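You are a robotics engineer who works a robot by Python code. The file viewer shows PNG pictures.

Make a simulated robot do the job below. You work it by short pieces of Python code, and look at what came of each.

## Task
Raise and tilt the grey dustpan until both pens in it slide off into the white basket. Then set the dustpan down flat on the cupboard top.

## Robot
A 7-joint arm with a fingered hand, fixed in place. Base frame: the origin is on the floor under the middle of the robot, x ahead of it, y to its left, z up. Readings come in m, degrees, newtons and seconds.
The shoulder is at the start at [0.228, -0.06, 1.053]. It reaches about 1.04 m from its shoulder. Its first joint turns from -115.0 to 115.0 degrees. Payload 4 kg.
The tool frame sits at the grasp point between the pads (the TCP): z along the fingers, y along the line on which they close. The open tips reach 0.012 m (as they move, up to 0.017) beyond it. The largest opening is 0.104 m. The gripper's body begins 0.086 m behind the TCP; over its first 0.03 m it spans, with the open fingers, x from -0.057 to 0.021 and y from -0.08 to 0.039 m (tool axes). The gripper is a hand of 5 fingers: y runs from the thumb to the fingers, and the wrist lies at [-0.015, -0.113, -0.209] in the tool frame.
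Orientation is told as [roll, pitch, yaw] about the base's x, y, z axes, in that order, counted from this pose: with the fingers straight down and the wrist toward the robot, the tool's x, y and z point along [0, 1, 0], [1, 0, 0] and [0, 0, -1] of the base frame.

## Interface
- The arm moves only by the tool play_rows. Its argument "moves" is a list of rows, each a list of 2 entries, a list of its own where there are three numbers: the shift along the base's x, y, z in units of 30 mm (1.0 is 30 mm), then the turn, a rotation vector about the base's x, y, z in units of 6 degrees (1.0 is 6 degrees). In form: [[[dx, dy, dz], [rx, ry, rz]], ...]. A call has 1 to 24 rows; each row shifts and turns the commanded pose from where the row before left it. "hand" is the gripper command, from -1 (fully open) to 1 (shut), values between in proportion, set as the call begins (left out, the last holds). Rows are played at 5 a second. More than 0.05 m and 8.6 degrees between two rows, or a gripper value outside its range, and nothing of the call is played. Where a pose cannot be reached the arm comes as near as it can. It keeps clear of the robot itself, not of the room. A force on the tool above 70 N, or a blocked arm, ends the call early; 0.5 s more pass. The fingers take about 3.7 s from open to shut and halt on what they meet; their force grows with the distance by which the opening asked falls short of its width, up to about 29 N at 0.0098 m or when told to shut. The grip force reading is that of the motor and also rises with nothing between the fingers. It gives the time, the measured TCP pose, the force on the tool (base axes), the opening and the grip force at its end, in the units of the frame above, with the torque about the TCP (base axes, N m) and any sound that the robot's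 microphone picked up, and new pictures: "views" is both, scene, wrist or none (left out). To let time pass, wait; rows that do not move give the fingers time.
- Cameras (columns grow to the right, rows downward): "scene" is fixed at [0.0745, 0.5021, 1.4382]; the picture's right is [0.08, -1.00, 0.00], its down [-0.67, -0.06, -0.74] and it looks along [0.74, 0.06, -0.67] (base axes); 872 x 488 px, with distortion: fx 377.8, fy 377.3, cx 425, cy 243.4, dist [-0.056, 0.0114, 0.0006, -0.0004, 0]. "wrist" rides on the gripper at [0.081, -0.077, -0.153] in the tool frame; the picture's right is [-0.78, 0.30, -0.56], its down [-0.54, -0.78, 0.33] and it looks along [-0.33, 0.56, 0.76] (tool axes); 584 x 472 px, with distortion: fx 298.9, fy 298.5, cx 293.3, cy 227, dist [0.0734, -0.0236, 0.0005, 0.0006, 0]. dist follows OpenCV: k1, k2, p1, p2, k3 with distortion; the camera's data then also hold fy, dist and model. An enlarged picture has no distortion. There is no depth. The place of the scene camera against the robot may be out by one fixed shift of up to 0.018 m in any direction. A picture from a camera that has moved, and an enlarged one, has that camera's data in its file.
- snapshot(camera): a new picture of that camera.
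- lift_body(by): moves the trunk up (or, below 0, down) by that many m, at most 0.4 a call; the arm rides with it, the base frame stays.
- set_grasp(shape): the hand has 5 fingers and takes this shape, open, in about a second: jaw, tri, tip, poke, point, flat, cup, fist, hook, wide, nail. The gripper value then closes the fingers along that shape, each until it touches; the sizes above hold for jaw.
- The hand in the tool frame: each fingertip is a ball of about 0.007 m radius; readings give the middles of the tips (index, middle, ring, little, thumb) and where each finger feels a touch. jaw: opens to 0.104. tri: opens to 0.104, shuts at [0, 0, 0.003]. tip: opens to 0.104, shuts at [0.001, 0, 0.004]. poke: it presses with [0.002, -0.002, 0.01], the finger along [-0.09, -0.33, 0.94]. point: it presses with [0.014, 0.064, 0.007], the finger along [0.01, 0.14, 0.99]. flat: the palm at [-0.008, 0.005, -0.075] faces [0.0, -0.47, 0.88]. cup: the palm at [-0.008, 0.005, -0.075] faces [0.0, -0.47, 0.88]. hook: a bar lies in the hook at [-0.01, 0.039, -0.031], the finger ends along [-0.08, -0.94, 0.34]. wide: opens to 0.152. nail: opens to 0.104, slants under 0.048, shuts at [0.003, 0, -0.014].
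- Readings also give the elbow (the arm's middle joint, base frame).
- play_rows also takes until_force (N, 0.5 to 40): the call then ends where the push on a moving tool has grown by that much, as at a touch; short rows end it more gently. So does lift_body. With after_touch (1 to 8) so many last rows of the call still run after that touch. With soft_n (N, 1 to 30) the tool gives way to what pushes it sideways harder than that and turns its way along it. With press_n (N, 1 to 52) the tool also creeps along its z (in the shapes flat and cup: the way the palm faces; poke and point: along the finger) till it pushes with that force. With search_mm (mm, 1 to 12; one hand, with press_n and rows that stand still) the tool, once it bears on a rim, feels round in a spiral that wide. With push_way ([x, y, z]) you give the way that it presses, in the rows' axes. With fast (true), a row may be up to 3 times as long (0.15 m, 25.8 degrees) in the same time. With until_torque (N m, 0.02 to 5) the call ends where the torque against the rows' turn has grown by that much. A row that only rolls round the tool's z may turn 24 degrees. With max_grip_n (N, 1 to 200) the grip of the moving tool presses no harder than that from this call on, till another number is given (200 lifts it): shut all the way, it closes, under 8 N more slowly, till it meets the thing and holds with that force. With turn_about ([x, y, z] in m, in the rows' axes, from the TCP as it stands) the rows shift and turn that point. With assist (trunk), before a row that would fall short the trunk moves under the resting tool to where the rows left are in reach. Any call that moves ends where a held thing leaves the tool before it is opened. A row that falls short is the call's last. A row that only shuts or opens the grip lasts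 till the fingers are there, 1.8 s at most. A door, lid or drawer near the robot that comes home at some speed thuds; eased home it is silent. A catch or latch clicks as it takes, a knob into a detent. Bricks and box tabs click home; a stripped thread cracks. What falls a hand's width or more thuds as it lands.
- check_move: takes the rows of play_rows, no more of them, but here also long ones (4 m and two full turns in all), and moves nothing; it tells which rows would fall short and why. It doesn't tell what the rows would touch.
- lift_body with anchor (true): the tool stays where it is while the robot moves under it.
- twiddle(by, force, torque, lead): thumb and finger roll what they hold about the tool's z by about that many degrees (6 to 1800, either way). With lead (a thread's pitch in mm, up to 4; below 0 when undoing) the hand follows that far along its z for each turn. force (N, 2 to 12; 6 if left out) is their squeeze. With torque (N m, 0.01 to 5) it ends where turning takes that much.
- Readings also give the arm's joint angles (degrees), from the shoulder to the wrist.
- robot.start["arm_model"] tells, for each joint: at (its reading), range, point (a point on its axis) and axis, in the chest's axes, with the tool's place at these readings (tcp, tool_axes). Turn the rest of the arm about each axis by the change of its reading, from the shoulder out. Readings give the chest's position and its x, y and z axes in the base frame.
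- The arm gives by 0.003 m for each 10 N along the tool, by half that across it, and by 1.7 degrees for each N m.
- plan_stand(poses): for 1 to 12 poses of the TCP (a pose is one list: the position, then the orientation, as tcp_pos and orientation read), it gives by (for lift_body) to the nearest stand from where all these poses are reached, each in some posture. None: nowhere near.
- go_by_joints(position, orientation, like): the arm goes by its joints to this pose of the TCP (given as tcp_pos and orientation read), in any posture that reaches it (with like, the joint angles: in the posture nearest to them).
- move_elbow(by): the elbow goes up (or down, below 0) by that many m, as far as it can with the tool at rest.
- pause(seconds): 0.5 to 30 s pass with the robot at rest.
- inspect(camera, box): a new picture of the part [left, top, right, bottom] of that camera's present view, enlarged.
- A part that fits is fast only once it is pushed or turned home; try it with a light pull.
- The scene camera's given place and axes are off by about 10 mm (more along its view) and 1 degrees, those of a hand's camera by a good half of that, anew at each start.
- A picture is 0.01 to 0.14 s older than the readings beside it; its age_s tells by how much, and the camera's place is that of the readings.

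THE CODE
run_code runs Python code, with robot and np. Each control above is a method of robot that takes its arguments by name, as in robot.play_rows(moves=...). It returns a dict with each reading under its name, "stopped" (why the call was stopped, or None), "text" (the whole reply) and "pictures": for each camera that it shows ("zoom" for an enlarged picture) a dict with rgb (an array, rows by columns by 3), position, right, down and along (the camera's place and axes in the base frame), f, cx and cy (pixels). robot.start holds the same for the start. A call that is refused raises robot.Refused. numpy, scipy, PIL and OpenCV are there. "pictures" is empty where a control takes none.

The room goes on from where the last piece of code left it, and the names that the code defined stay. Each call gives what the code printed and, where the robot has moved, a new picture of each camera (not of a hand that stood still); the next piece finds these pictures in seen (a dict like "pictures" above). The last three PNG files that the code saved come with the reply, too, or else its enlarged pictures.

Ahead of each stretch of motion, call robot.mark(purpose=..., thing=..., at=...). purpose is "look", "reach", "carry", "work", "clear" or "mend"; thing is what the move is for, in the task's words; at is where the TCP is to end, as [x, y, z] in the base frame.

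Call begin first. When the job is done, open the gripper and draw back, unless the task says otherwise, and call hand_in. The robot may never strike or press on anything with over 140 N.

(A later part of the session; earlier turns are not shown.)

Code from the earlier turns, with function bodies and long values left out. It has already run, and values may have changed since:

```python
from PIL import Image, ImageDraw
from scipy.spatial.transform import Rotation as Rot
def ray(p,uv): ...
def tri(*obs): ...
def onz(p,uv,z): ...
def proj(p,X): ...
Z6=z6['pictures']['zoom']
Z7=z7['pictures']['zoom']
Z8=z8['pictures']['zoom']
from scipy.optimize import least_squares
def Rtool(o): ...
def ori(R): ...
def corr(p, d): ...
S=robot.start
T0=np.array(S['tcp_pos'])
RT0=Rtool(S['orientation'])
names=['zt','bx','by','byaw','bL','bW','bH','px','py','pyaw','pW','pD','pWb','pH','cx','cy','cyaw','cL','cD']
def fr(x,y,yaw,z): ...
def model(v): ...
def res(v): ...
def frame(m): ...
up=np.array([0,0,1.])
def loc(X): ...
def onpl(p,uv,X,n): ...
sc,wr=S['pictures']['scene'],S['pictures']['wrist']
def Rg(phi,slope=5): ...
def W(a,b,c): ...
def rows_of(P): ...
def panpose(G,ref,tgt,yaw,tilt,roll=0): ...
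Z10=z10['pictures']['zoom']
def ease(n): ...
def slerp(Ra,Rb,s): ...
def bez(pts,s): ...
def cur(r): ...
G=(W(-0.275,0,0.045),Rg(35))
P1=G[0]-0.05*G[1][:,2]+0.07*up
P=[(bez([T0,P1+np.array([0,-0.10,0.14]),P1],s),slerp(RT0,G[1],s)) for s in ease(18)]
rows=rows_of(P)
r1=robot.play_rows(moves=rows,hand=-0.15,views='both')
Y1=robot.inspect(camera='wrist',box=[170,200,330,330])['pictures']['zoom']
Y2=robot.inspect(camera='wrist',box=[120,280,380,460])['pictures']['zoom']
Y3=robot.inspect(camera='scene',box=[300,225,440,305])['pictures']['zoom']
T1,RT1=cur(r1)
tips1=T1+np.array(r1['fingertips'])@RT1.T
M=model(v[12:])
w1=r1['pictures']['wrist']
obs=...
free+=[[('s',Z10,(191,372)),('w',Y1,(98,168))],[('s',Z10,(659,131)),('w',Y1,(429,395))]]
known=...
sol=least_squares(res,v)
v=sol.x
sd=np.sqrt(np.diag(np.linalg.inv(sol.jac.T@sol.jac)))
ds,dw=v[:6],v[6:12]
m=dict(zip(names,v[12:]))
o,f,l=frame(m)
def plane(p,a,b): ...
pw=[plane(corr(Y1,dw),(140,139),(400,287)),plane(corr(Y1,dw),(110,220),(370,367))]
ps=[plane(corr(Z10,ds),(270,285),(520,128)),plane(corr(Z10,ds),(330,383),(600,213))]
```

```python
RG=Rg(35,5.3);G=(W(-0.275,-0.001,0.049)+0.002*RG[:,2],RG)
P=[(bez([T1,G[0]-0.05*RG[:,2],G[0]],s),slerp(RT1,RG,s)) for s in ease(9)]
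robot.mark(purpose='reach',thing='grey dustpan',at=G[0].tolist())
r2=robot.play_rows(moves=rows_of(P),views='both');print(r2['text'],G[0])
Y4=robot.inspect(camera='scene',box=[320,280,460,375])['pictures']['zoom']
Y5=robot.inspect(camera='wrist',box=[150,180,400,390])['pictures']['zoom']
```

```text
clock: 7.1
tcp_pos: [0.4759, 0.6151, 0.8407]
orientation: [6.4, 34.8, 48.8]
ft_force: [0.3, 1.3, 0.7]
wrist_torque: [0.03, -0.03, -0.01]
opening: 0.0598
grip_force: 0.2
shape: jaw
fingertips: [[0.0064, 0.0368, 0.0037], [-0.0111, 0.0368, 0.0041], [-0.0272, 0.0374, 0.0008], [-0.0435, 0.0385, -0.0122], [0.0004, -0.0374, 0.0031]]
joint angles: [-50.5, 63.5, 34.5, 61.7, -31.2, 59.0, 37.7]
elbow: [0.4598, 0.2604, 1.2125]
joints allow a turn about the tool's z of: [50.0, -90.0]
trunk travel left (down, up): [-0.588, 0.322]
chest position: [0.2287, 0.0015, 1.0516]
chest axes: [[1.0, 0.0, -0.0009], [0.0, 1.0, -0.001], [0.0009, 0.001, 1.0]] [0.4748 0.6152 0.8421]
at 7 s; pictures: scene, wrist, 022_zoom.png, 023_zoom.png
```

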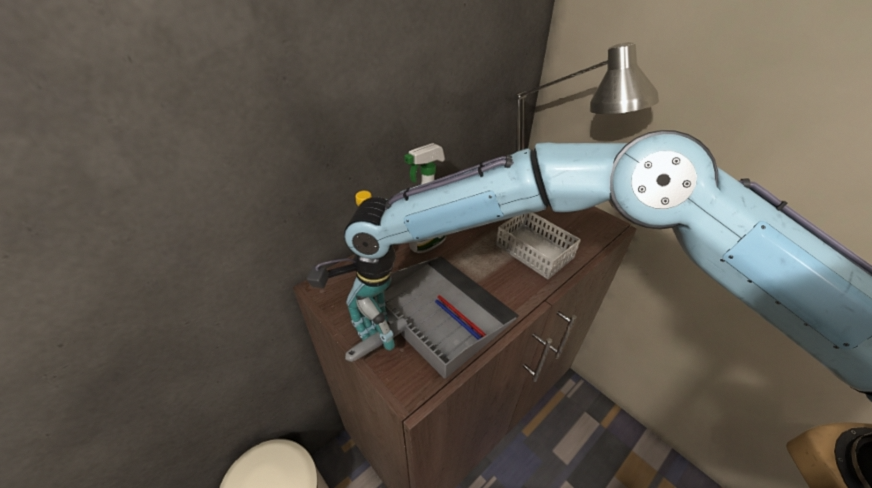

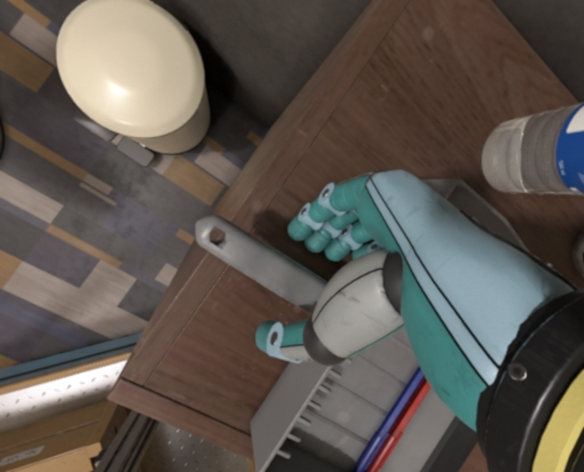

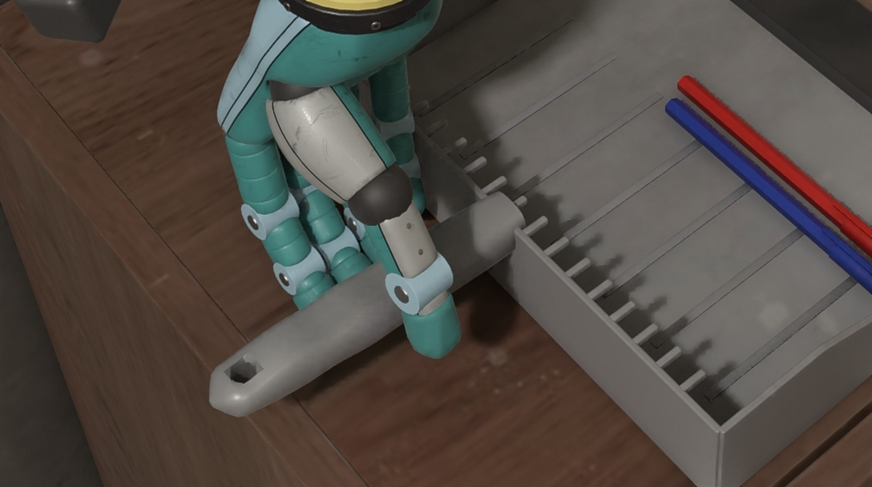

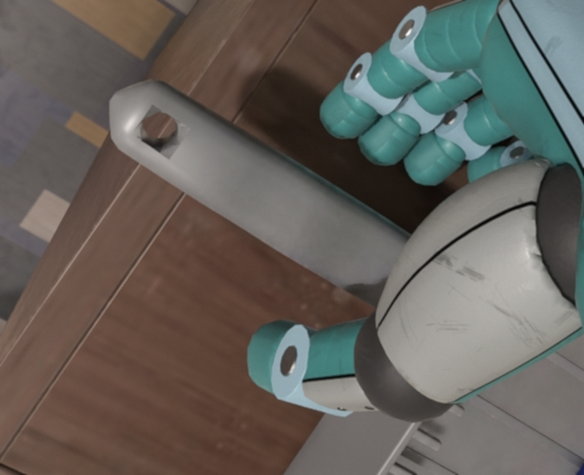

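```python
Zr=[[0,0,0],[0,0,0]]
r3=robot.play_rows(moves=[Zr]*9,hand=1,views='both');print(r3['text'])
Y6=robot.inspect(camera='scene',box=[330,230,540,390])['pictures']['zoom']
Y7=robot.inspect(camera='wrist',box=[150,180,400,390])['pictures']['zoom']
```

```text
clock: 10.8
tcp_pos: [0.4761, 0.614, 0.8409]
orientation: [6.4, 34.8, 48.7]
ft_force: [-1.0, -0.2, 0.4]
mean force: [0.07, -0.03, 0.09]
wrist_torque: [-0.03, -0.03, -0.09]
opening: 0.0138
grip_force: 28.9
shape: jaw
fingertips: [[0.0028, 0.0108, 0.0022], [-0.0107, 0.0063, 0.0018], [-0.0269, 0.0099, -0.0007], [-0.0434, 0.0103, -0.0128], [0.0006, -0.008, -0.0001]]
touch: [[0.0038, 0.0192, -0.0143], [-0.0105, 0.0027, -0.0031], [-0.0267, 0.0091, -0.0086], [-0.0413, 0.0059, -0.012], [-0.0002, -0.0136, -0.0192]]
joint angles: [-50.5, 63.5, 34.4, 61.9, -31.2, 58.8, 37.9]
elbow: [0.4621, 0.2594, 1.2144]
joints allow a turn about the tool's z of: [50.0, -90.0]
trunk travel left (down, up): [-0.588, 0.322]
chest position: [0.2288, 0.0015, 1.0516]
chest axes: [[1.0, 0.0, -0.0009], [0.0, 1.0, -0.001], [0.0009, 0.001, 1.0]]
at 11 s; pictures: scene, wrist, 026_zoom.png, 027_zoom.png
```

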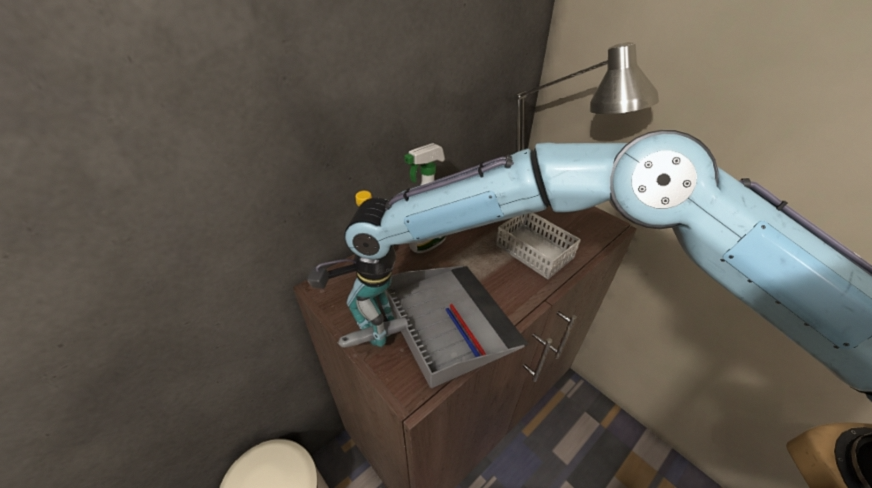

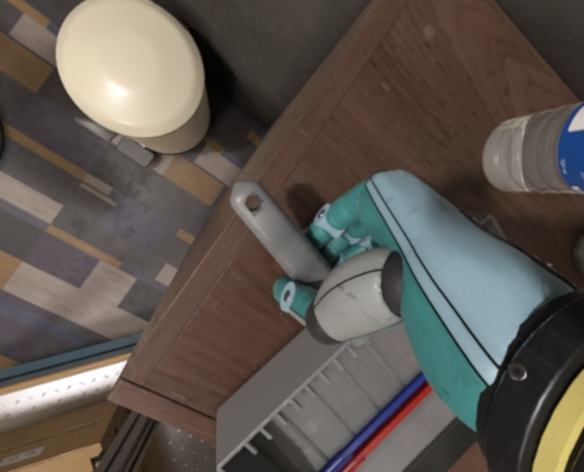

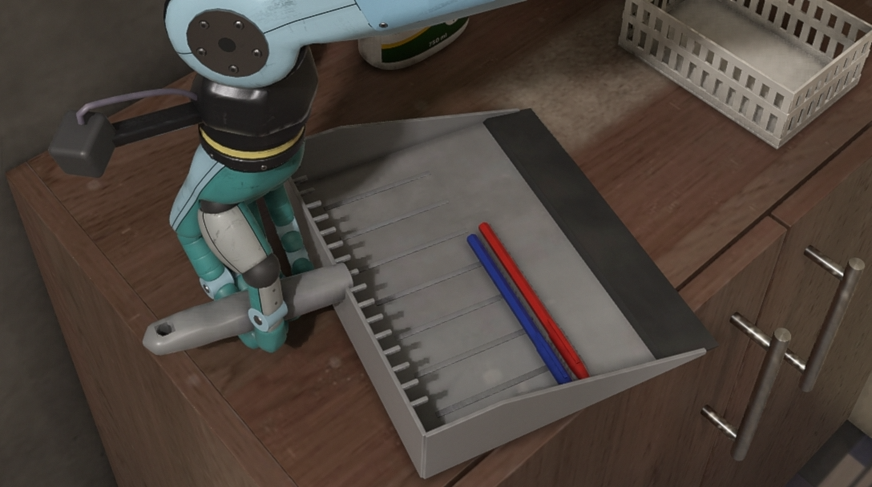

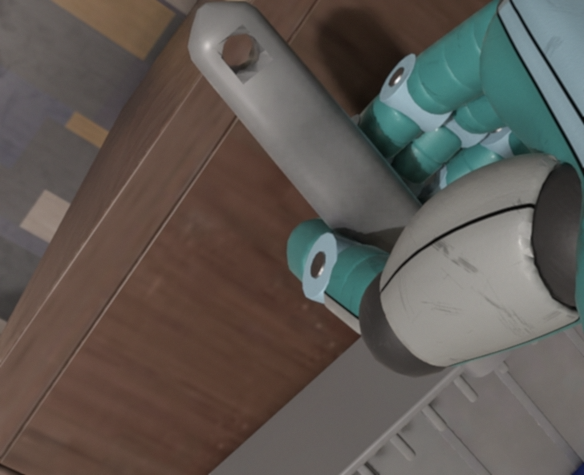

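```python
M=model(v[12:]);PM={k:loc(M[k]) for k in ('lf','ln','bf','bn','bf0','bn0')}
def tr(ob):return loc(tri(*[(corr(Z,{'s':ds,'w':dw}[c]),uv) for c,Z,uv in ob])[0])
PM['hole']=tr(free[-2]);PM['root']=tr(free[-1]);PM['lfi']=tr(free[4]);PM['rib1']=tr(free[2]);PM['rib2']=tr(free[3]);print(PM)
F0=np.stack([f,l,up],1)
def fitpan(ob,init=None):
    def rs(x):
        R=F0@Rot.from_euler('xyz',x[3:],degrees=True).as_matrix();t=W(*x[:3])
        return np.concatenate([(proj(corr(Z,{'s':ds,'w':dw}[c]),t+R@PM[k])[0]-uv)/(1.5 if c=='s' else 4) for c,Z,k,uv in ob])
    s=least_squares(rs,np.zeros(6) if init is None else init);x=s.x
    print('pan lip (f,l,up), roll,tilt,yaw',x,'sd',np.sqrt(np.diag(np.linalg.inv(s.jac.T@s.jac))),'res',s.fun.round(1))
    return W(*x[:3]),F0@Rot.from_euler('xyz',x[3:],degrees=True).as_matrix()
pan3=fitpan([('s',Y6,'lf',(531,108)),('s',Y6,'ln',(718,346)),('s',Y6,'bn',(423,436)),('s',Y6,'bn0',(423,480)),('s',Y6,'hole',(164,329)),('s',Y6,'lfi',(483,122)),('s',Y6,'root',(349,289)),('w',Y7,'hole',(243,55)),('w',r3['pictures']['wrist'],'bn0',(217,412))])
for k in PM:print(k,loc(pan3[0]+pan3[1]@PM[k]))
```

```text
{'lf': array([-0.    ,  0.1209,  0.001 ]), 'ln': array([-0.    , -0.1209,  0.001 ]), 'bf': array([-0.2152,  0.1225,  0.0488]), 'bn': array([-0.2152, -0.1225,  0.0488]), 'bf0': array([-0.2152,  0.1225,  0.    ]), 'bn0': array([-0.2152, -0.1225,  0.    ]), 'hole': array([-0.3284, -0.0006,  0.0623]), 'root': array([-0.216 , -0.01  ,  0.0504]), 'lfi': array([-0.044 ,  0.1203,  0.0059]), 'rib1': array([-0.1057,  0.0302,  0.0043]), 'rib2': array([-0.1055,  0.0606,  0.003 ])}
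pan lip (f,l,up), roll,tilt,yaw [ -0.0093  -0.0613  -0.0003   0.0623   1.5768 -15.4603] sd [0.0006 0.0008 0.0013 0.3517 0.2897 0.1485] res [ 0.3  0.8 -0.2 -0.3  1.9  0.9  0.5  0.3  0.8 -0.5  0.5 -0.3 -2.2 -1.3
 -0.6 -1.5 -0.3 -0.6]
lf [0.023  0.0552 0.0009]
ln [-0.0415 -0.1778  0.0006]
bf [-0.1826  0.1138  0.0545]
bn [-0.248  -0.1225  0.0543]
bf0 [-0.1839  0.1142  0.0058]
bn0 [-0.2492 -0.1221  0.0055]
hole [-0.3242  0.0251  0.071 ]
root [-0.2187 -0.0138  0.056 ]
lfi [-0.0194  0.0663  0.007 ]
rib1 [-0.1029 -0.0041  0.0069]
rib2 [-0.0946  0.0252  0.0057]
at 11 s; pictures: none, as the robot has not moved
```

```python
def Rpan(roll,tilt,yaw):return F0@Rot.from_euler('xyz',[roll,tilt,yaw],degrees=True).as_matrix()
def rel(r,pan):
    T,R=cur(r);return (pan[1].T@(T-pan[0]),pan[1].T@R)
T3,RT3=cur(r3);H=rel(r3,pan3);print(H)
Rn=Rpan(0,-2,-10)@H[1];Tn=T3+0.045*up
P=[(T3+(Tn-T3)*s,slerp(RT3,Rn,s)) for s in ease(7)]
robot.mark(purpose='carry',thing='grey dustpan',at=Tn.tolist())
r4=robot.play_rows(moves=rows_of(P),views='both');print(r4['text'])
Y8=robot.inspect(camera='scene',box=[330,220,540,380])['pictures']['zoom']
Y9=robot.inspect(camera='wrist',box=[150,180,400,390])['pictures']['zoom']
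def pred(r,H):
    T,R=cur(r);Rp=R@H[1].T;return T-Rp@H[0],Rp
pp=pred(r4,H)
for k in PM:print(k,proj(corr(Y8,ds),pp[0]+pp[1]@PM[k]))
```

```text
(array([-0.2715, -0.0133,  0.039 ]), array([[-0.9609, -0.2561,  0.1051],
       [-0.269 ,  0.7742, -0.573 ],
       [ 0.0654, -0.5788, -0.8128]]))
clock: 12.8
tcp_pos: [0.4744, 0.6142, 0.8869]
orientation: [1.9, 35.9, 51.4]
ft_force: [0.1, -0.5, -0.7]
wrist_torque: [-0.03, -0.1, -0.07]
opening: 0.0075
grip_force: 29.2
shape: jaw
fingertips: [[0.0045, 0.0025, 0.0014], [-0.0097, 0.0023, 0.0007], [-0.0267, 0.0079, -0.0015], [-0.0446, 0.0077, -0.014], [-0.0015, -0.0052, 0.0007]]
touch: [[0.0076, 0.0193, -0.0328], -, [-0.0284, 0.0047, -0.0058], [-0.0419, 0.0032, -0.0111], [-0.0027, -0.0156, -0.0295]]
joint angles: [-52.9, 61.9, 34.5, 56.7, -31.6, 67.7, 32.7]
elbow: [0.4431, 0.2645, 1.2223]
joints allow a turn about the tool's z of: [50.0, -80.0]
trunk travel left (down, up): [-0.588, 0.322]
chest position: [0.2287, 0.0016, 1.0516]
chest axes: [[1.0, 0.0, -0.0009], [0.0, 1.0, -0.001], [0.0009, 0.001, 1.0]]
lf [[508.0223  66.2832]]
ln [[725.0451 283.0377]]
bf [[244.9261 132.4493]]
bn [[436.2519 408.2681]]
bf0 [[254.5832 180.2981]]
bn0 [[438.3931 453.5699]]
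hole [[151.214  327.4407]]
root [[336.0315 264.7938]]
lfi [[460.3404  83.8236]]
rib1 [[455.8006 195.9333]]
rib2 [[432.7094 169.1561]]
at 13 s; pictures: scene, wrist, 030_zoom.png, 031_zoom.png
```

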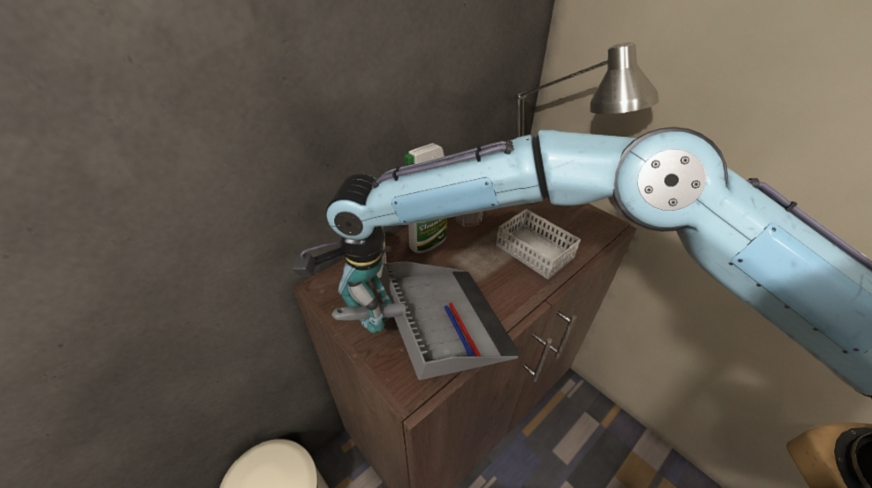

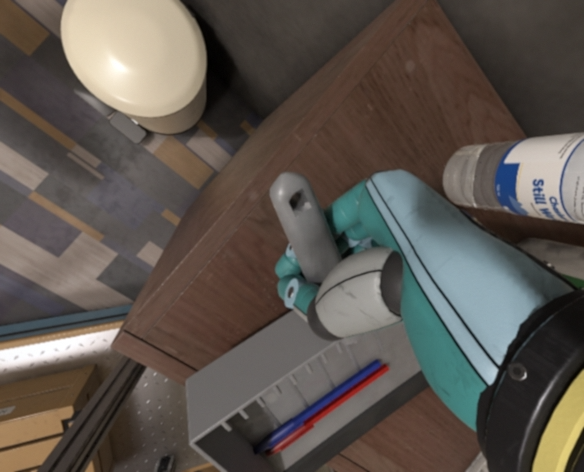

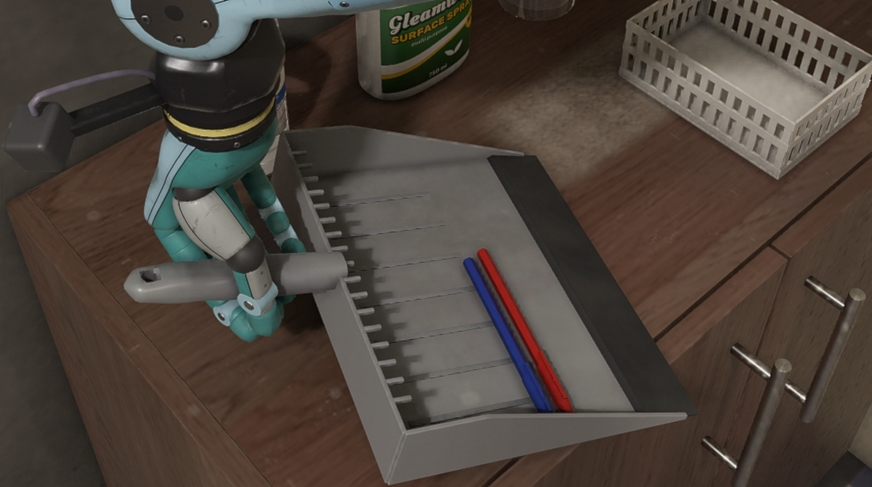

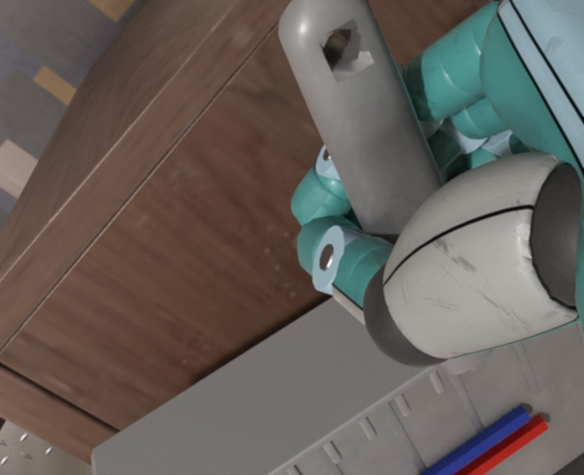

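```python
w4=r4['pictures']['wrist']
pan4=fitpan([('s',Y8,'lf',(536,156)),('s',Y8,'ln',(697,415)),('s',Y8,'bn',(404,433)),('s',Y8,'bn0',(388,484)),('s',Y8,'hole',(149,275)),('s',Y8,'lfi',(487,156)),('s',Y8,'root',(344,279)),('s',Y8,'bf',(284,130)),('w',Y9,'hole',(347,48)),('w',w4,'bn0',(186,381)),('w',w4,'bn',(189,443))])
for k in PM:print(k,loc(pan4[0]+pan4[1]@PM[k]))
for r,pan in ((r3,pan3),(r4,pan4)):
    T,R=cur(r)
    for ff in (-0.32,-0.30,-0.275,-0.25,-0.225):
        print(ff,R.T@(pan[0]+pan[1]@np.array([ff,0,0.049-(ff+0.275)*0.093])-T))
    print('gravity in tool',R.T@-up)
```

```text
pan lip (f,l,up), roll,tilt,yaw [ -0.0298  -0.0724  -0.0013   0.2959  13.2483 -20.7001] sd [0.0006 0.0008 0.0011 0.2698 0.2169 0.1426] res [ 0.3 -0.   0.2 -1.1  0.3  1.3 -1.   1.2  1.8 -0.   1.1  0.6 -2.8 -2.5
 -1.3  1.   0.5  1.4  0.2 -0.6  0.3 -0. ]
lf [0.0132 0.0405 0.0003]
ln [-0.0725 -0.1855 -0.0009]
bf [-0.1719  0.112   0.0961]
bn [-0.2588 -0.1172  0.0949]
bf0 [-0.1823  0.1162  0.0486]
bn0 [-0.2692 -0.113   0.0474]
hole [-0.3158  0.0346  0.1346]
root [-0.2193 -0.0118  0.0972]
lfi [-0.0259  0.0546  0.0152]
rib1 [-0.1144 -0.0082  0.0272]
rib2 [-0.1037  0.0203  0.0261]
-0.32 [ 0.0439  0.0145 -0.0242]
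-0.3 [ 0.0246  0.0105 -0.0206]
-0.275 [ 0.0004  0.0054 -0.0161]
-0.25 [-0.0238  0.0004 -0.0116]
-0.225 [-0.048  -0.0047 -0.0071]
gravity in tool [-0.0915  0.5707  0.816 ]
-0.32 [ 0.0324  0.0139 -0.0481]
-0.3 [ 0.0151  0.0106 -0.0383]
-0.275 [-0.0065  0.0064 -0.0262]
-0.25 [-0.028   0.0023 -0.014 ]
-0.225 [-0.0496 -0.0018 -0.0019]
gravity in tool [-0.0269  0.5864  0.8096]
at 13 s; pictures: none, as the robot has not moved
```

```python
for r,Zs,Zw,lst in ((S,Z7,Z8,[('iPIP',(250,222),(250,81)),('iDIP',(229,263),(219,95)),('tIP',(347,374),(142,376))]),(r2,Y4,Y5,[('iPIP',(254,222),(405,28)),('iDIP',(283,280),(356,73)),('tIP',(402,294),(289,361)),('rDIP',(353,222),(450,118))]),(r3,Y6,Y7,[('iDIP',(209,288),(397,78)),('tIP',(258,321),(318,264))])):
    T,R=cur(r)
    for n,a,b in lst:
        X,e=tri((corr(Zs,ds),a),(corr(Zw,dw),b));print(r['opening'],n,R.T@(X-T),round(e[0],4))
# mast
pa=plane(corr(w1,dw),(160,372),(100,470));pb=plane(corr(wr,dw),(66,432),(52,470))
for z in (0.1,0.5,1.0):
    print('mast',np.linalg.solve([pa[1],pb[1],up],[pa[1]@pa[0],pb[1]@pb[0],z]))
print(onz(corr(wr,dw),(66,432),0.05),onz(corr(w1,dw),(200,463),0.05))
for z in (0.05,0.3,0.6,0.8):print(onz(corr(w1,dw),(160,372),z),onz(corr(w1,dw),(100,470),z))
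AM=S['arm_model']
def fk(q,chest=np.array([0.2288,0.0015,1.0516])):
    R=np.eye(3);t=np.zeros(3);pts=[]
    for i in range(7):
        p=np.array(AM['point'][i]);a=np.array(AM['axis'][i]);pts.append(R@p+t+chest)
        Ri=Rot.from_rotvec(a*np.radians(q[i]-AM['at'][i])).as_matrix()
        t=t+R@(p-Ri@p);R=R@Ri
    return R@np.array(AM['tcp'])+t+chest,R@np.array(AM['tool_axes']).T,np.array(pts)
print(fk(r4['joint angles']),cur(r4))
def RD(beta,skew=0):
    R=np.stack([[0,-1,0],[0,0,-1],[1,0,0.]],1)
    return Rot.from_euler('y',beta,degrees=True).as_matrix()@Rot.from_euler('z',skew,degrees=True).as_matrix()@R
hD=np.array([-0.29,0,0.052])
for lip,yaw in (((0,0),0),((0.03,0.0),5),((0.05,0.0),10),((0.08,0.0),12),((0.02,0.01),15)):
  for sk in (0,15):
    Rp=Rpan(0,0,yaw);T=W(*lip,0)+Rp@hD;R=Rp@RD(8,sk)
    wrist=T+R@np.array([-0.015,-0.113,-0.209])
    print(lip,yaw,sk,loc(T),ori(R).round(0),np.linalg.norm(wrist-[0.228,-0.06,1.053]).round(3),robot.check_move(moves=rows_of([cur(r4),(T,R)]))['text'].split('fingertips')[0])
```

```text
0.1037 iPIP [ 0.0148  0.0453 -0.0334] 0.0
0.1037 iDIP [ 0.0127  0.0528 -0.0102] 0.0
0.1037 tIP [ 0.0081 -0.0516 -0.0159] 0.0004
0.0598 iPIP [ 0.0151  0.0455 -0.0368] 0.0003
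0.0598 iDIP [ 0.0132  0.0433 -0.0118] 0.0005
0.0598 tIP [ 0.0063 -0.0421 -0.0172] 0.0
0.0598 rDIP [-0.0226  0.0483 -0.0153] 0.0004
0.0138 iDIP [ 0.0111  0.0321 -0.0326] 0.0002
0.0138 tIP [ 0.0083 -0.0184 -0.0171] 0.0004
mast [0.2155 0.1997 0.1   ]
mast [0.1478 0.2091 0.5   ]
mast [0.0631 0.2208 1.    ]
[0.2277 0.1995 0.05  ] [ 0.1882 -0.3009  0.05  ]
[0.1315 0.0956 0.05  ] [-0.1235 -0.1878  0.05  ]
[0.2095 0.2353 0.3   ] [0.0131 0.017  0.3   ]
[0.3031 0.4029 0.6   ] [0.1771 0.2628 0.6   ]
[0.3655 0.5146 0.8   ] [0.2864 0.4267 0.8   ]
(array([0.4737, 0.6154, 0.8877]), array([[-0.7696,  0.5066, -0.3887],
       [ 0.6381,  0.6347, -0.436 ],
       [ 0.0258, -0.5835, -0.8117]]), array([[ 0.2282, -0.0585,  0.9521],
       [ 0.2282, -0.0586,  1.0521],
       [ 0.2958,  0.031 ,  1.1121],
       [ 0.4449,  0.2659,  1.2228],
       [ 0.4808,  0.387 ,  1.2126],
       [ 0.5091,  0.6249,  1.1234],
       [ 0.5086,  0.6273,  1.0534]])) (array([0.4744, 0.6142, 0.8869]), array([[-0.769 ,  0.5054, -0.3915],
       [ 0.6387,  0.6331, -0.4373],
       [ 0.0269, -0.5864, -0.8096]]))
(0, 0) 0 0 [-0.29   0.     0.052] [ -0.  82. 135.] 0.844 would fall short: row 1 (row 1: the arm is stretched; short by 0.03 m and 64.0 degrees; no clear posture reaches the last pose from here; it does with the tool turned by [17.0, 13.0, 21.0] degrees about the base axes; with assist the robot looks for a place from which the rows are in reach)

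(0, 0) 0 15 [-0.29   0.     0.052] [-15.  82. 135.] 0.799 would fall short: row 1 (row 1: the arm is stretched; short by 0.028 m and 69.0 degrees; another posture of the arm reaches the last pose; with assist the robot looks for a place from which the rows are in reach)

(0.03, 0.0) 5 0 [-0.2589 -0.0253  0.052 ] [ -0.  82. 140.] 0.792 would fall short: row 1 (row 1: the arm is stretched; short by 0.024 m and 51.0 degrees; another posture of the arm reaches the last pose; with assist the robot looks for a place from which the rows are in reach)

(0.03, 0.0) 5 15 [-0.2589 -0.0253  0.052 ] [-15.  82. 140.] 0.745 every row is in reach

(0.05, 0.0) 10 0 [-0.2356 -0.0504  0.052 ] [  0.  82. 145.] 0.744 every row is in reach

(0.05, 0.0) 10 15 [-0.2356 -0.0504  0.052 ] [-15.  82. 145.] 0.695 every row is in reach

(0.08, 0.0) 12 0 [-0.2037 -0.0603  0.052 ] [  0.  82. 147.] 0.711 every row is in reach

(0.08, 0.0) 12 15 [-0.2037 -0.0603  0.052 ] [-15.  82. 147.] 0.661 every row is in reach

(0.02, 0.01) 15 0 [-0.2601 -0.0651  0.052 ] [  0.  82. 150.] 0.734 every row is in reach

(0.02, 0.01) 15 15 [-0.2601 -0.0651  0.052 ] [-15.  82. 150.] 0.684 every row is in reach
at 13 s; pictures: scene, wrist
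```

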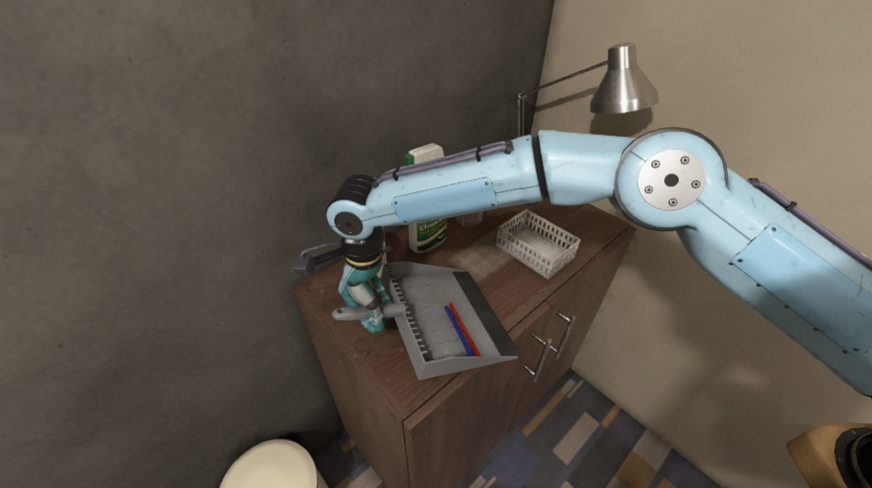

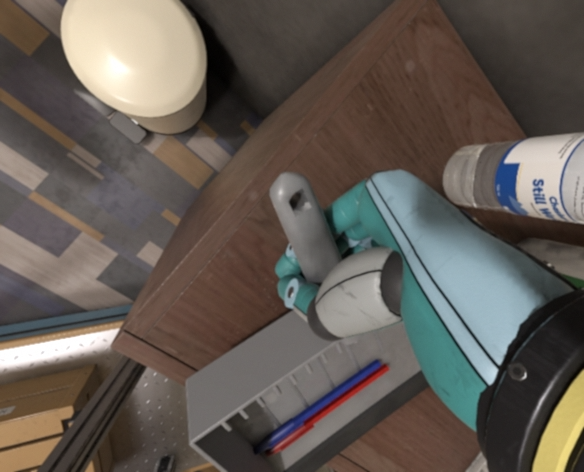

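```python
def crop(p,box,k=4):
    im=Image.fromarray(p['rgb']).crop(box);return im.resize((im.width*k,im.height*k),Image.LANCZOS)
ims=[crop(wr,(0,352,240,472)),crop(w1,(40,352,280,472))]
im=Image.new('RGB',(960,960));im.paste(ims[0],(0,0));im.paste(ims[1],(0,480));im.save('mast.png')
for p in (wr,w1):
    q=corr(p,dw);print(q['position'],proj(q,q['position']-up))
Ya=robot.inspect(camera='wrist',box=[0,300,220,472])['pictures']['zoom']
Yb=robot.inspect(camera='scene',box=[700,380,872,488])['pictures']['zoom']
```

```text
[0.3895 0.3324 1.3775] [[ 60.3089 360.6711]]
[0.4707 0.7029 1.1372] [[221.816  185.7368]]
at 13 s; pictures: mast.png
```

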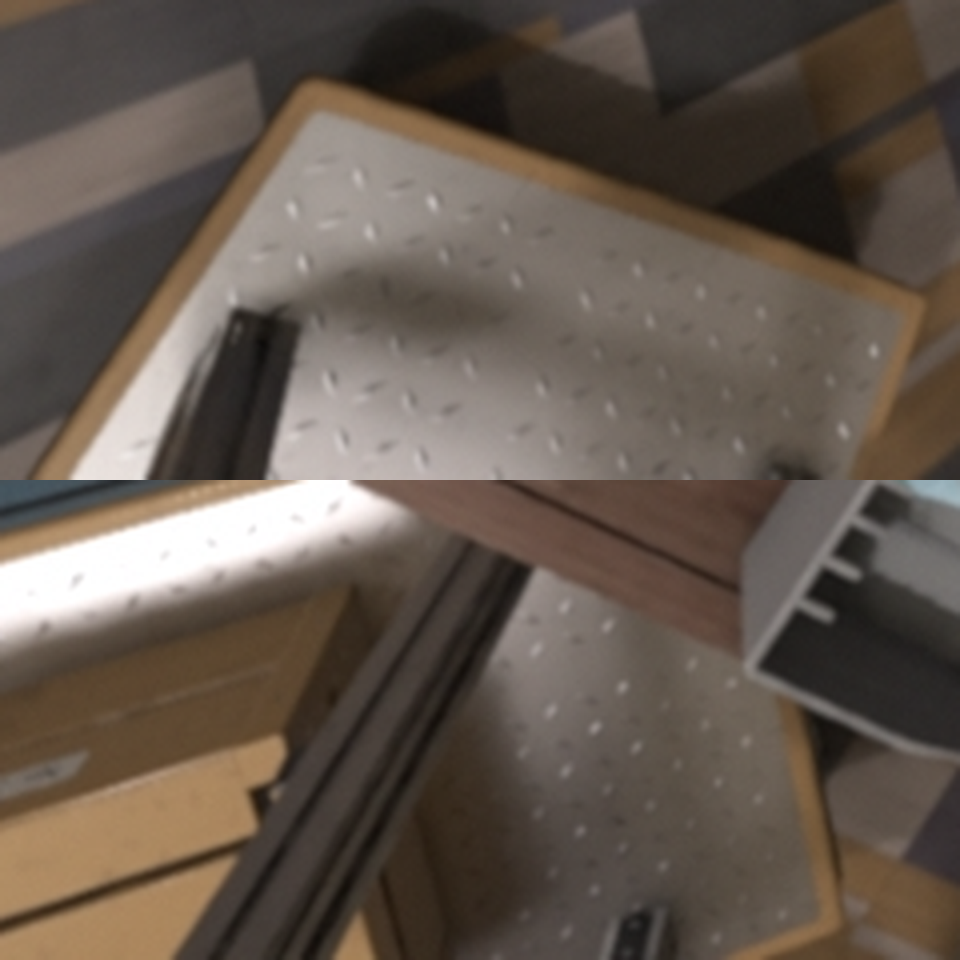

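```python
for r,pan in ((r3,pan3),(r4,pan4)):
    T,R=cur(r)
    for n,t,c in zip('imrlt',r['fingertips'],r['touch']):
        def hp(x):
            q=pan[1].T@(T+R@np.array(x,float)-pan[0]);q[2]-=0.049-(q[0]+0.275)*0.093;return q
        try:print(n,'tip',hp(t),'touch',hp(c))
        except Exception as e:print(n,'tip',hp(t),c)
```

```text
i tip [-0.2768 -0.007  -0.018 ] touch [-0.2816  0.0087 -0.0098]
m tip [-0.2627 -0.0066 -0.0146] touch [-0.2625 -0.0066 -0.0085]
r tip [-0.2483  0.002  -0.0144] touch [-0.2491  0.0058 -0.0076]
l tip [-0.2338  0.0136 -0.0045] touch [-0.2346  0.0092 -0.0026]
t tip [-0.2701 -0.0196 -0.0048] touch [-0.2699 -0.0128  0.014 ]
i tip [-0.2722 -0.0226 -0.0192] touch [-0.2931  0.0066 -0.0078]
m tip [-0.26   -0.0161 -0.0149] None
r tip [-0.2472 -0.0033 -0.0128] touch [-0.2468 -0.0026 -0.0072]
l tip [-0.2367  0.0112  0.0006] touch [-0.2368  0.0052  0.001 ]
t tip [-0.2655 -0.0251 -0.0119] touch [-0.2747 -0.0157  0.0163]
at 13 s; pictures: none, as the robot has not moved
```

```python
H4=rel(r4,pan4)
def tool_of(x,H):
    Rp=Rpan(*x[3:]);return (W(*x[:3])+Rp@H[0],Rp@H[1])
xa=np.array([-0.0298,-0.0724,-0.0013,0.2959,13.2483,-20.7]);xb=np.array([-0.025,0.012,-0.0013,0.3,0.4,13])
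def ss(t):t=np.clip(t,0,1);return 3*t*t-2*t**3
P=[]
for t in np.linspace(0,1,19):
    x=xa+(xb-xa)*ss((t-0.2)/0.8);x[4]=xa[4]+(xb[4]-xa[4])*ss(t/0.45);P.append(tool_of(x,H4))
rows=rows_of(P);c=robot.check_move(moves=rows)['text'];print(c)
if c.startswith('every'):
    robot.mark(purpose='mend',thing='grey dustpan',at=P[-1][0].tolist())
    r5=robot.play_rows(moves=rows,views='both');print(r5['text'])
    Y10=robot.inspect(camera='scene',box=[320,240,540,410])['pictures']['zoom']
    Y11=robot.inspect(camera='wrist',box=[150,140,430,472])['pictures']['zoom']
```

```text
every row is in reach
fingertips at the last pose, as now bent (base frame): [[0.418, 0.574, 0.823], [0.433, 0.572, 0.827], [0.45, 0.577, 0.828], [0.466, 0.583, 0.84], [0.422, 0.568, 0.83]]
clock: 17.0
tcp_pos: [0.4218, 0.5713, 0.8267]
orientation: [-12.8, 40.9, 75.9]
ft_force: [-0.3, -0.2, -0.8]
wrist_torque: [0.04, -0.27, -0.18]
opening: 0.0036
grip_force: 28.8
shape: jaw
fingertips: [[0.0058, 0.0046, 0.0027], [-0.0109, -0.0008, 0.0003], [-0.0282, 0.0074, -0.0034], [-0.0431, 0.0055, -0.0141], [-0.0006, -0.005, 0.0008]]
touch: [[0.0095, 0.0176, -0.0356], -, [-0.0293, 0.0036, -0.0055], [-0.0396, 0.0044, -0.0102], [-0.0012, -0.0158, -0.0304]]
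joint angles: [-59.0, 62.0, 33.2, 68.0, -43.6, 66.0, 15.4]
elbow: [0.4106, 0.2853, 1.2229]
joints allow a turn about the tool's z of: [100.0, -70.0]
trunk travel left (down, up): [-0.588, 0.322]
chest position: [0.2287, 0.0016, 1.0512]
chest axes: [[1.0, 0.0, -0.0008], [0.0, 1.0, -0.001], [0.0008, 0.001, 1.0]]
at 17 s; pictures: scene, wrist, 048_zoom.png, 049_zoom.png
```

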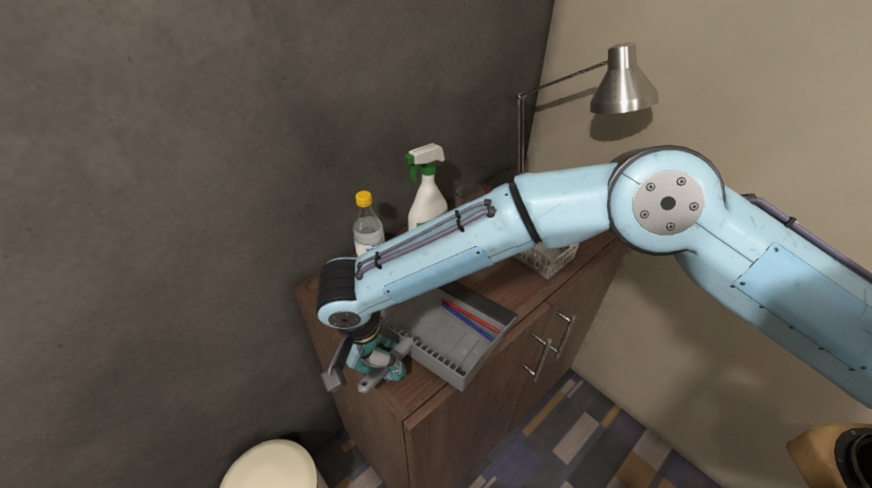

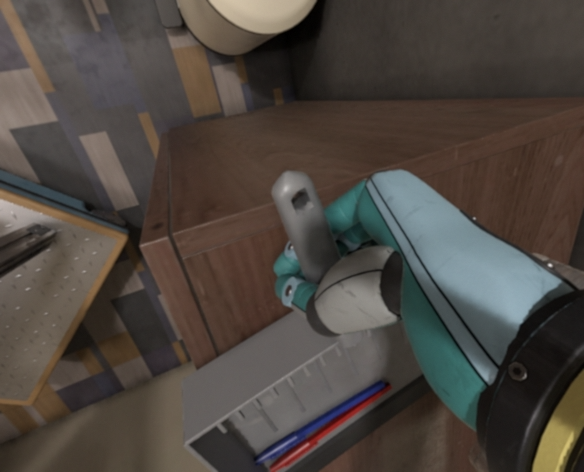

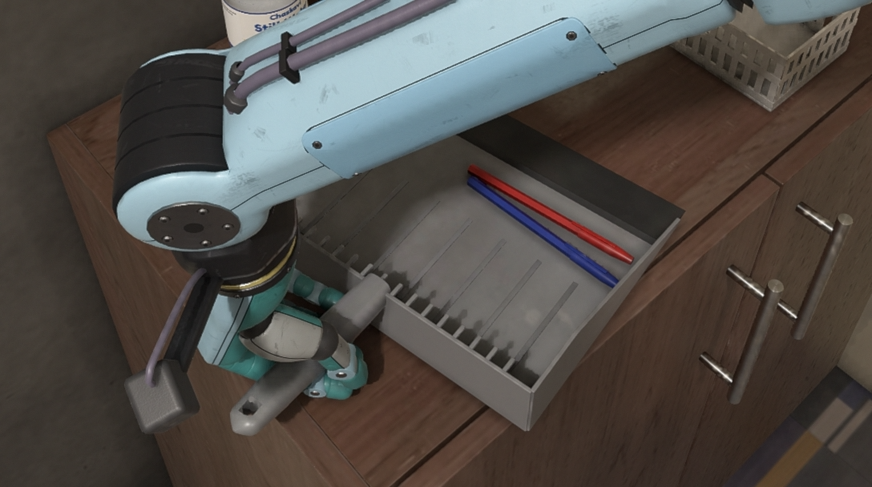

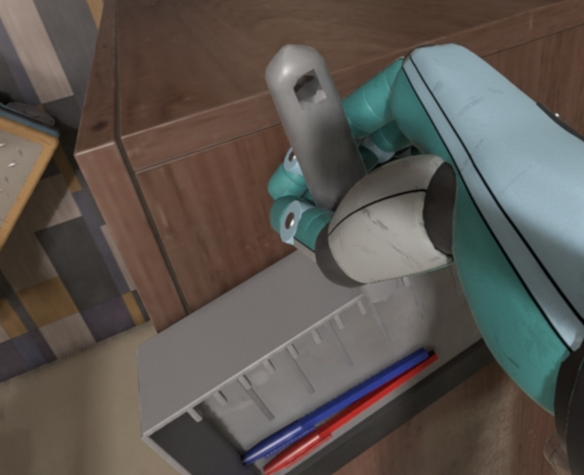

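```python
pan5=fitpan([('s',Y10,'ln',(685,211)),('s',Y10,'bn',(531,392)),('s',Y10,'bn0',(528,432)),('s',Y10,'hole',(249,407)),('s',Y10,'root',(387,295)),('w',Y11,'hole',(310,88)),('w',Y11,'bn0',(137,346)),('w',Y11,'bn',(141,436))],xb)
T5,RT5=cur(r5);zt_=RT5[:,2]
d=[0,0,0,0,0.001,0.003,0.006,0.009,0.013,0.02,0.031,0.045,0.06,0.074,0.083]
P=[(T5-zt_*s,RT5) for s in d]
robot.mark(purpose='mend',thing='grey dustpan',at=P[-1][0].tolist())
r6=robot.play_rows(moves=rows_of(P),hand=1-2*0.052/0.104,views='both');print(r6['text'])
Y12=robot.inspect(camera='scene',box=[330,250,540,410])['pictures']['zoom']
Y13=robot.inspect(camera='wrist',box=[130,190,430,472])['pictures']['zoom']
```

```text
pan lip (f,l,up), roll,tilt,yaw [-0.0224  0.0005 -0.0022 -1.0307  0.1755 11.2733] sd [0.001  0.001  0.0027 0.7997 0.4162 0.2529] res [ 0.4  0.1  0.1 -0.1 -0.1 -0.   0.6 -0.4 -1.2 -0.4 -0.9 -0.2 -0.6 -0.
  0.  -0.4]
clock: 22.0
tcp_pos: [0.4172, 0.6289, 0.8871]
orientation: [-12.7, 40.9, 76.0]
ft_force: [0.5, 0.3, 0.6]
wrist_torque: [0.0, 0.0, -0.01]
opening: 0.0529
grip_force: 0.0
shape: jaw
fingertips: [[0.0066, 0.0336, 0.0043], [-0.012, 0.034, 0.0038], [-0.028, 0.0339, 0.0], [-0.0432, 0.0354, -0.0125], [-0.0005, -0.0345, 0.0028]]
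joint angles: [-65.1, 66.2, 33.7, 47.1, -41.2, 79.3, 8.3]
elbow: [0.3767, 0.3105, 1.1938]
joints allow a turn about the tool's z of: [70.0, -40.0]
trunk travel left (down, up): [-0.588, 0.322]
chest position: [0.2287, 0.0016, 1.0512]
chest axes: [[1.0, 0.0, -0.0008], [0.0, 1.0, -0.0011], [0.0008, 0.0011, 1.0]]
at 22 s; pictures: scene, wrist, 052_zoom.png, 053_zoom.png
```

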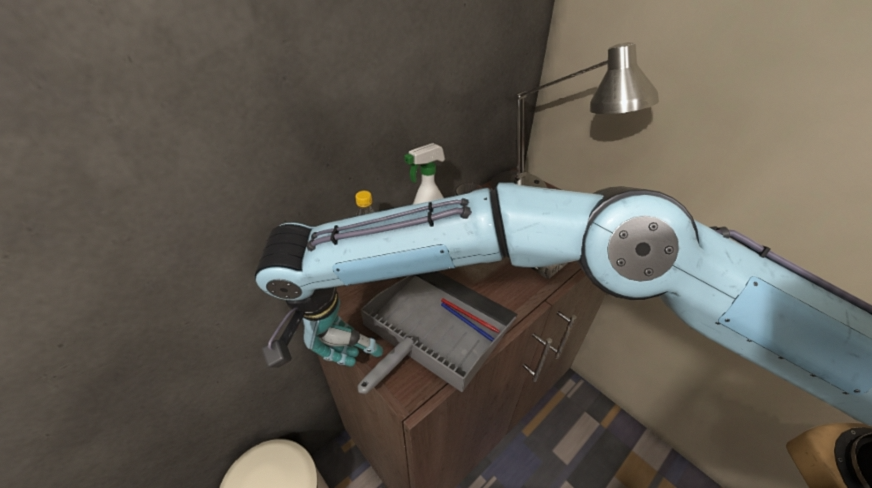

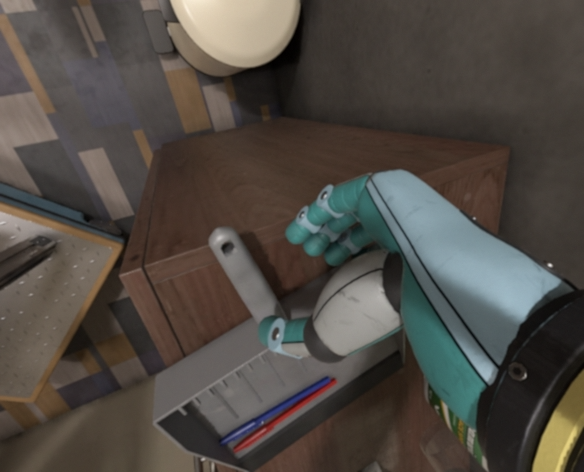

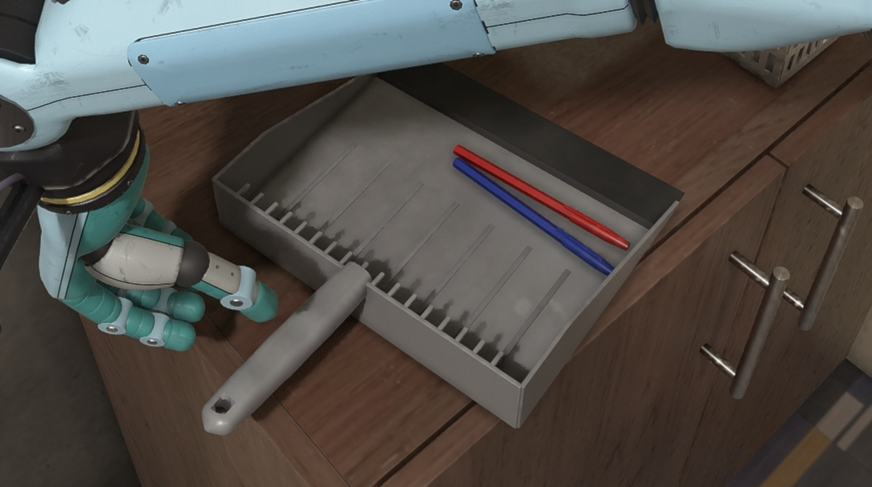

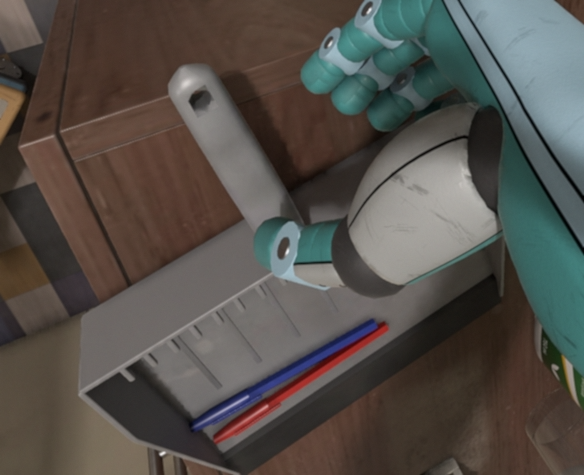

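```python
pan6=fitpan([('s',Y12,'ln',(685,194)),('s',Y12,'bn',(522,388)),('s',Y12,'bn0',(518,430)),('s',Y12,'hole',(222,405)),('s',Y12,'root',(369,284)),('s',Y12,'bf',(212,179)),('s',Y12,'bf0',(220,224)),('w',Y13,'hole',(200,102)),('w',Y13,'bn0',(81,316)),('w',Y13,'bn',(79,392)),('w',Y13,'lf',(500,303))],xb)
def inpan(pan,Z,d,uv,h=0.007):
    X=onpl(corr(Z,d),uv,pan[0]+pan[1][:,2]*h,pan[1][:,2]);return pan[1].T@(X-pan[0])
for uv in [(456,149),(629,246),(455,163),(612,272)]:print(inpan(pan6,Y12,ds,uv))
for uv in [(387,327),(215,439),(377,324),(191,427)]:print(inpan(pan6,Y13,dw,uv))
print('hole',loc(tri((corr(Y12,ds),(222,405)),(corr(Y13,dw),(200,102)))[0]),loc(pan6[0]+pan6[1]@PM['hole']))
yaw6=Rot.from_matrix(F0.T@pan6[1]).as_euler('xyz',degrees=True)[2]
Rp=Rpan(0,0,yaw6);RDg=Rp@RD(6,14)
hc=pan6[0]+pan6[1]@np.array([-0.285,-0.001,0.051]);ax=Rp@np.array([np.cos(.093),0,-np.sin(.093)])
GD=(hc+0.0025*RDg[:,0],RDg);print(loc(GD[0]),ori(RDg))
T6,RT6=cur(r6);pre=GD[0]-0.095*ax
P=[(bez([T6,T6-0.10*f+0.005*up,pre-0.035*ax+0.01*up,pre],s),slerp(RT6,RDg,min(1,s*1.03))) for s in ease(18)]
print([loc(p[0]).round(3).tolist() for p in P])
rows=rows_of(P);print(max(np.linalg.norm(r[1]) for r in rows)*6)
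HD=(pan6[1].T@(GD[0]-pan6[0]),Rp.T@RDg)
Q=[GD,(GD[0]+0.08*up,RDg)]+[tool_of(np.array([0.15,0.02,0.07,0,t,20]),HD) for t in (-5,25,45)]
print(robot.check_move(moves=rows_of(P+Q))['text'])
```

```text
pan lip (f,l,up), roll,tilt,yaw [-0.0229  0.0022 -0.0013  0.1312 -0.3345 11.4884] sd [0.0006 0.0008 0.0014 0.3236 0.3056 0.1738] res [-1.1 -0.2 -0.4  0.7 -0.8 -0.1  1.1 -0.2 -1.7  0.   0.6  0.7  1.2 -0.2
  0.2  0.9  0.   0.4 -0.4  0.9  0.2  0.6]
[-0.0679  0.0282  0.007 ]
[-0.0657 -0.1133  0.007 ]
[-0.0788  0.0212  0.007 ]
[-0.0902 -0.1144  0.007 ]
[-0.0675  0.0281  0.007 ]
[-0.0685 -0.1125  0.007 ]
[-0.0767  0.0227  0.007 ]
[-0.093  -0.1182  0.007 ]
hole [-0.3459 -0.0637  0.0586] [-0.3449 -0.064   0.059 ]
[-0.3011 -0.058   0.0479] [-14.      84.     146.3094]
[[-0.326, -0.033, 0.092], [-0.333, -0.033, 0.093], [-0.343, -0.034, 0.093], [-0.354, -0.035, 0.093], [-0.366, -0.037, 0.093], [-0.378, -0.04, 0.091], [-0.389, -0.043, 0.09], [-0.398, -0.048, 0.088], [-0.405, -0.053, 0.085], [-0.41, -0.058, 0.081], [-0.413, -0.063, 0.078], [-0.414, -0.067, 0.074], [-0.413, -0.071, 0.07], [-0.41, -0.074, 0.067], [-0.407, -0.076, 0.064], [-0.403, -0.077, 0.061], [-0.4, -0.077, 0.059], [-0.396, -0.077, 0.058], [-0.394, -0.077, 0.057]]
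6.199713906353799
would fall short: row 5, 6, 7, 8, 9, 10, 11, 12, 13, 14, 15, 16, 17 (row 5: the arm is stretched; short by 0.009 m and 3.0 degrees; another posture of the arm reaches the last pose; with assist the robot looks for a place from which the rows are in reach)
fingertips at the last pose, as now bent (base frame): [[0.617, 0.401, 1.078], [0.621, 0.417, 1.081], [0.623, 0.433, 1.087], [0.619, 0.448, 1.098], [0.666, 0.384, 1.122]]
at 22 s; pictures: scene, wrist
```

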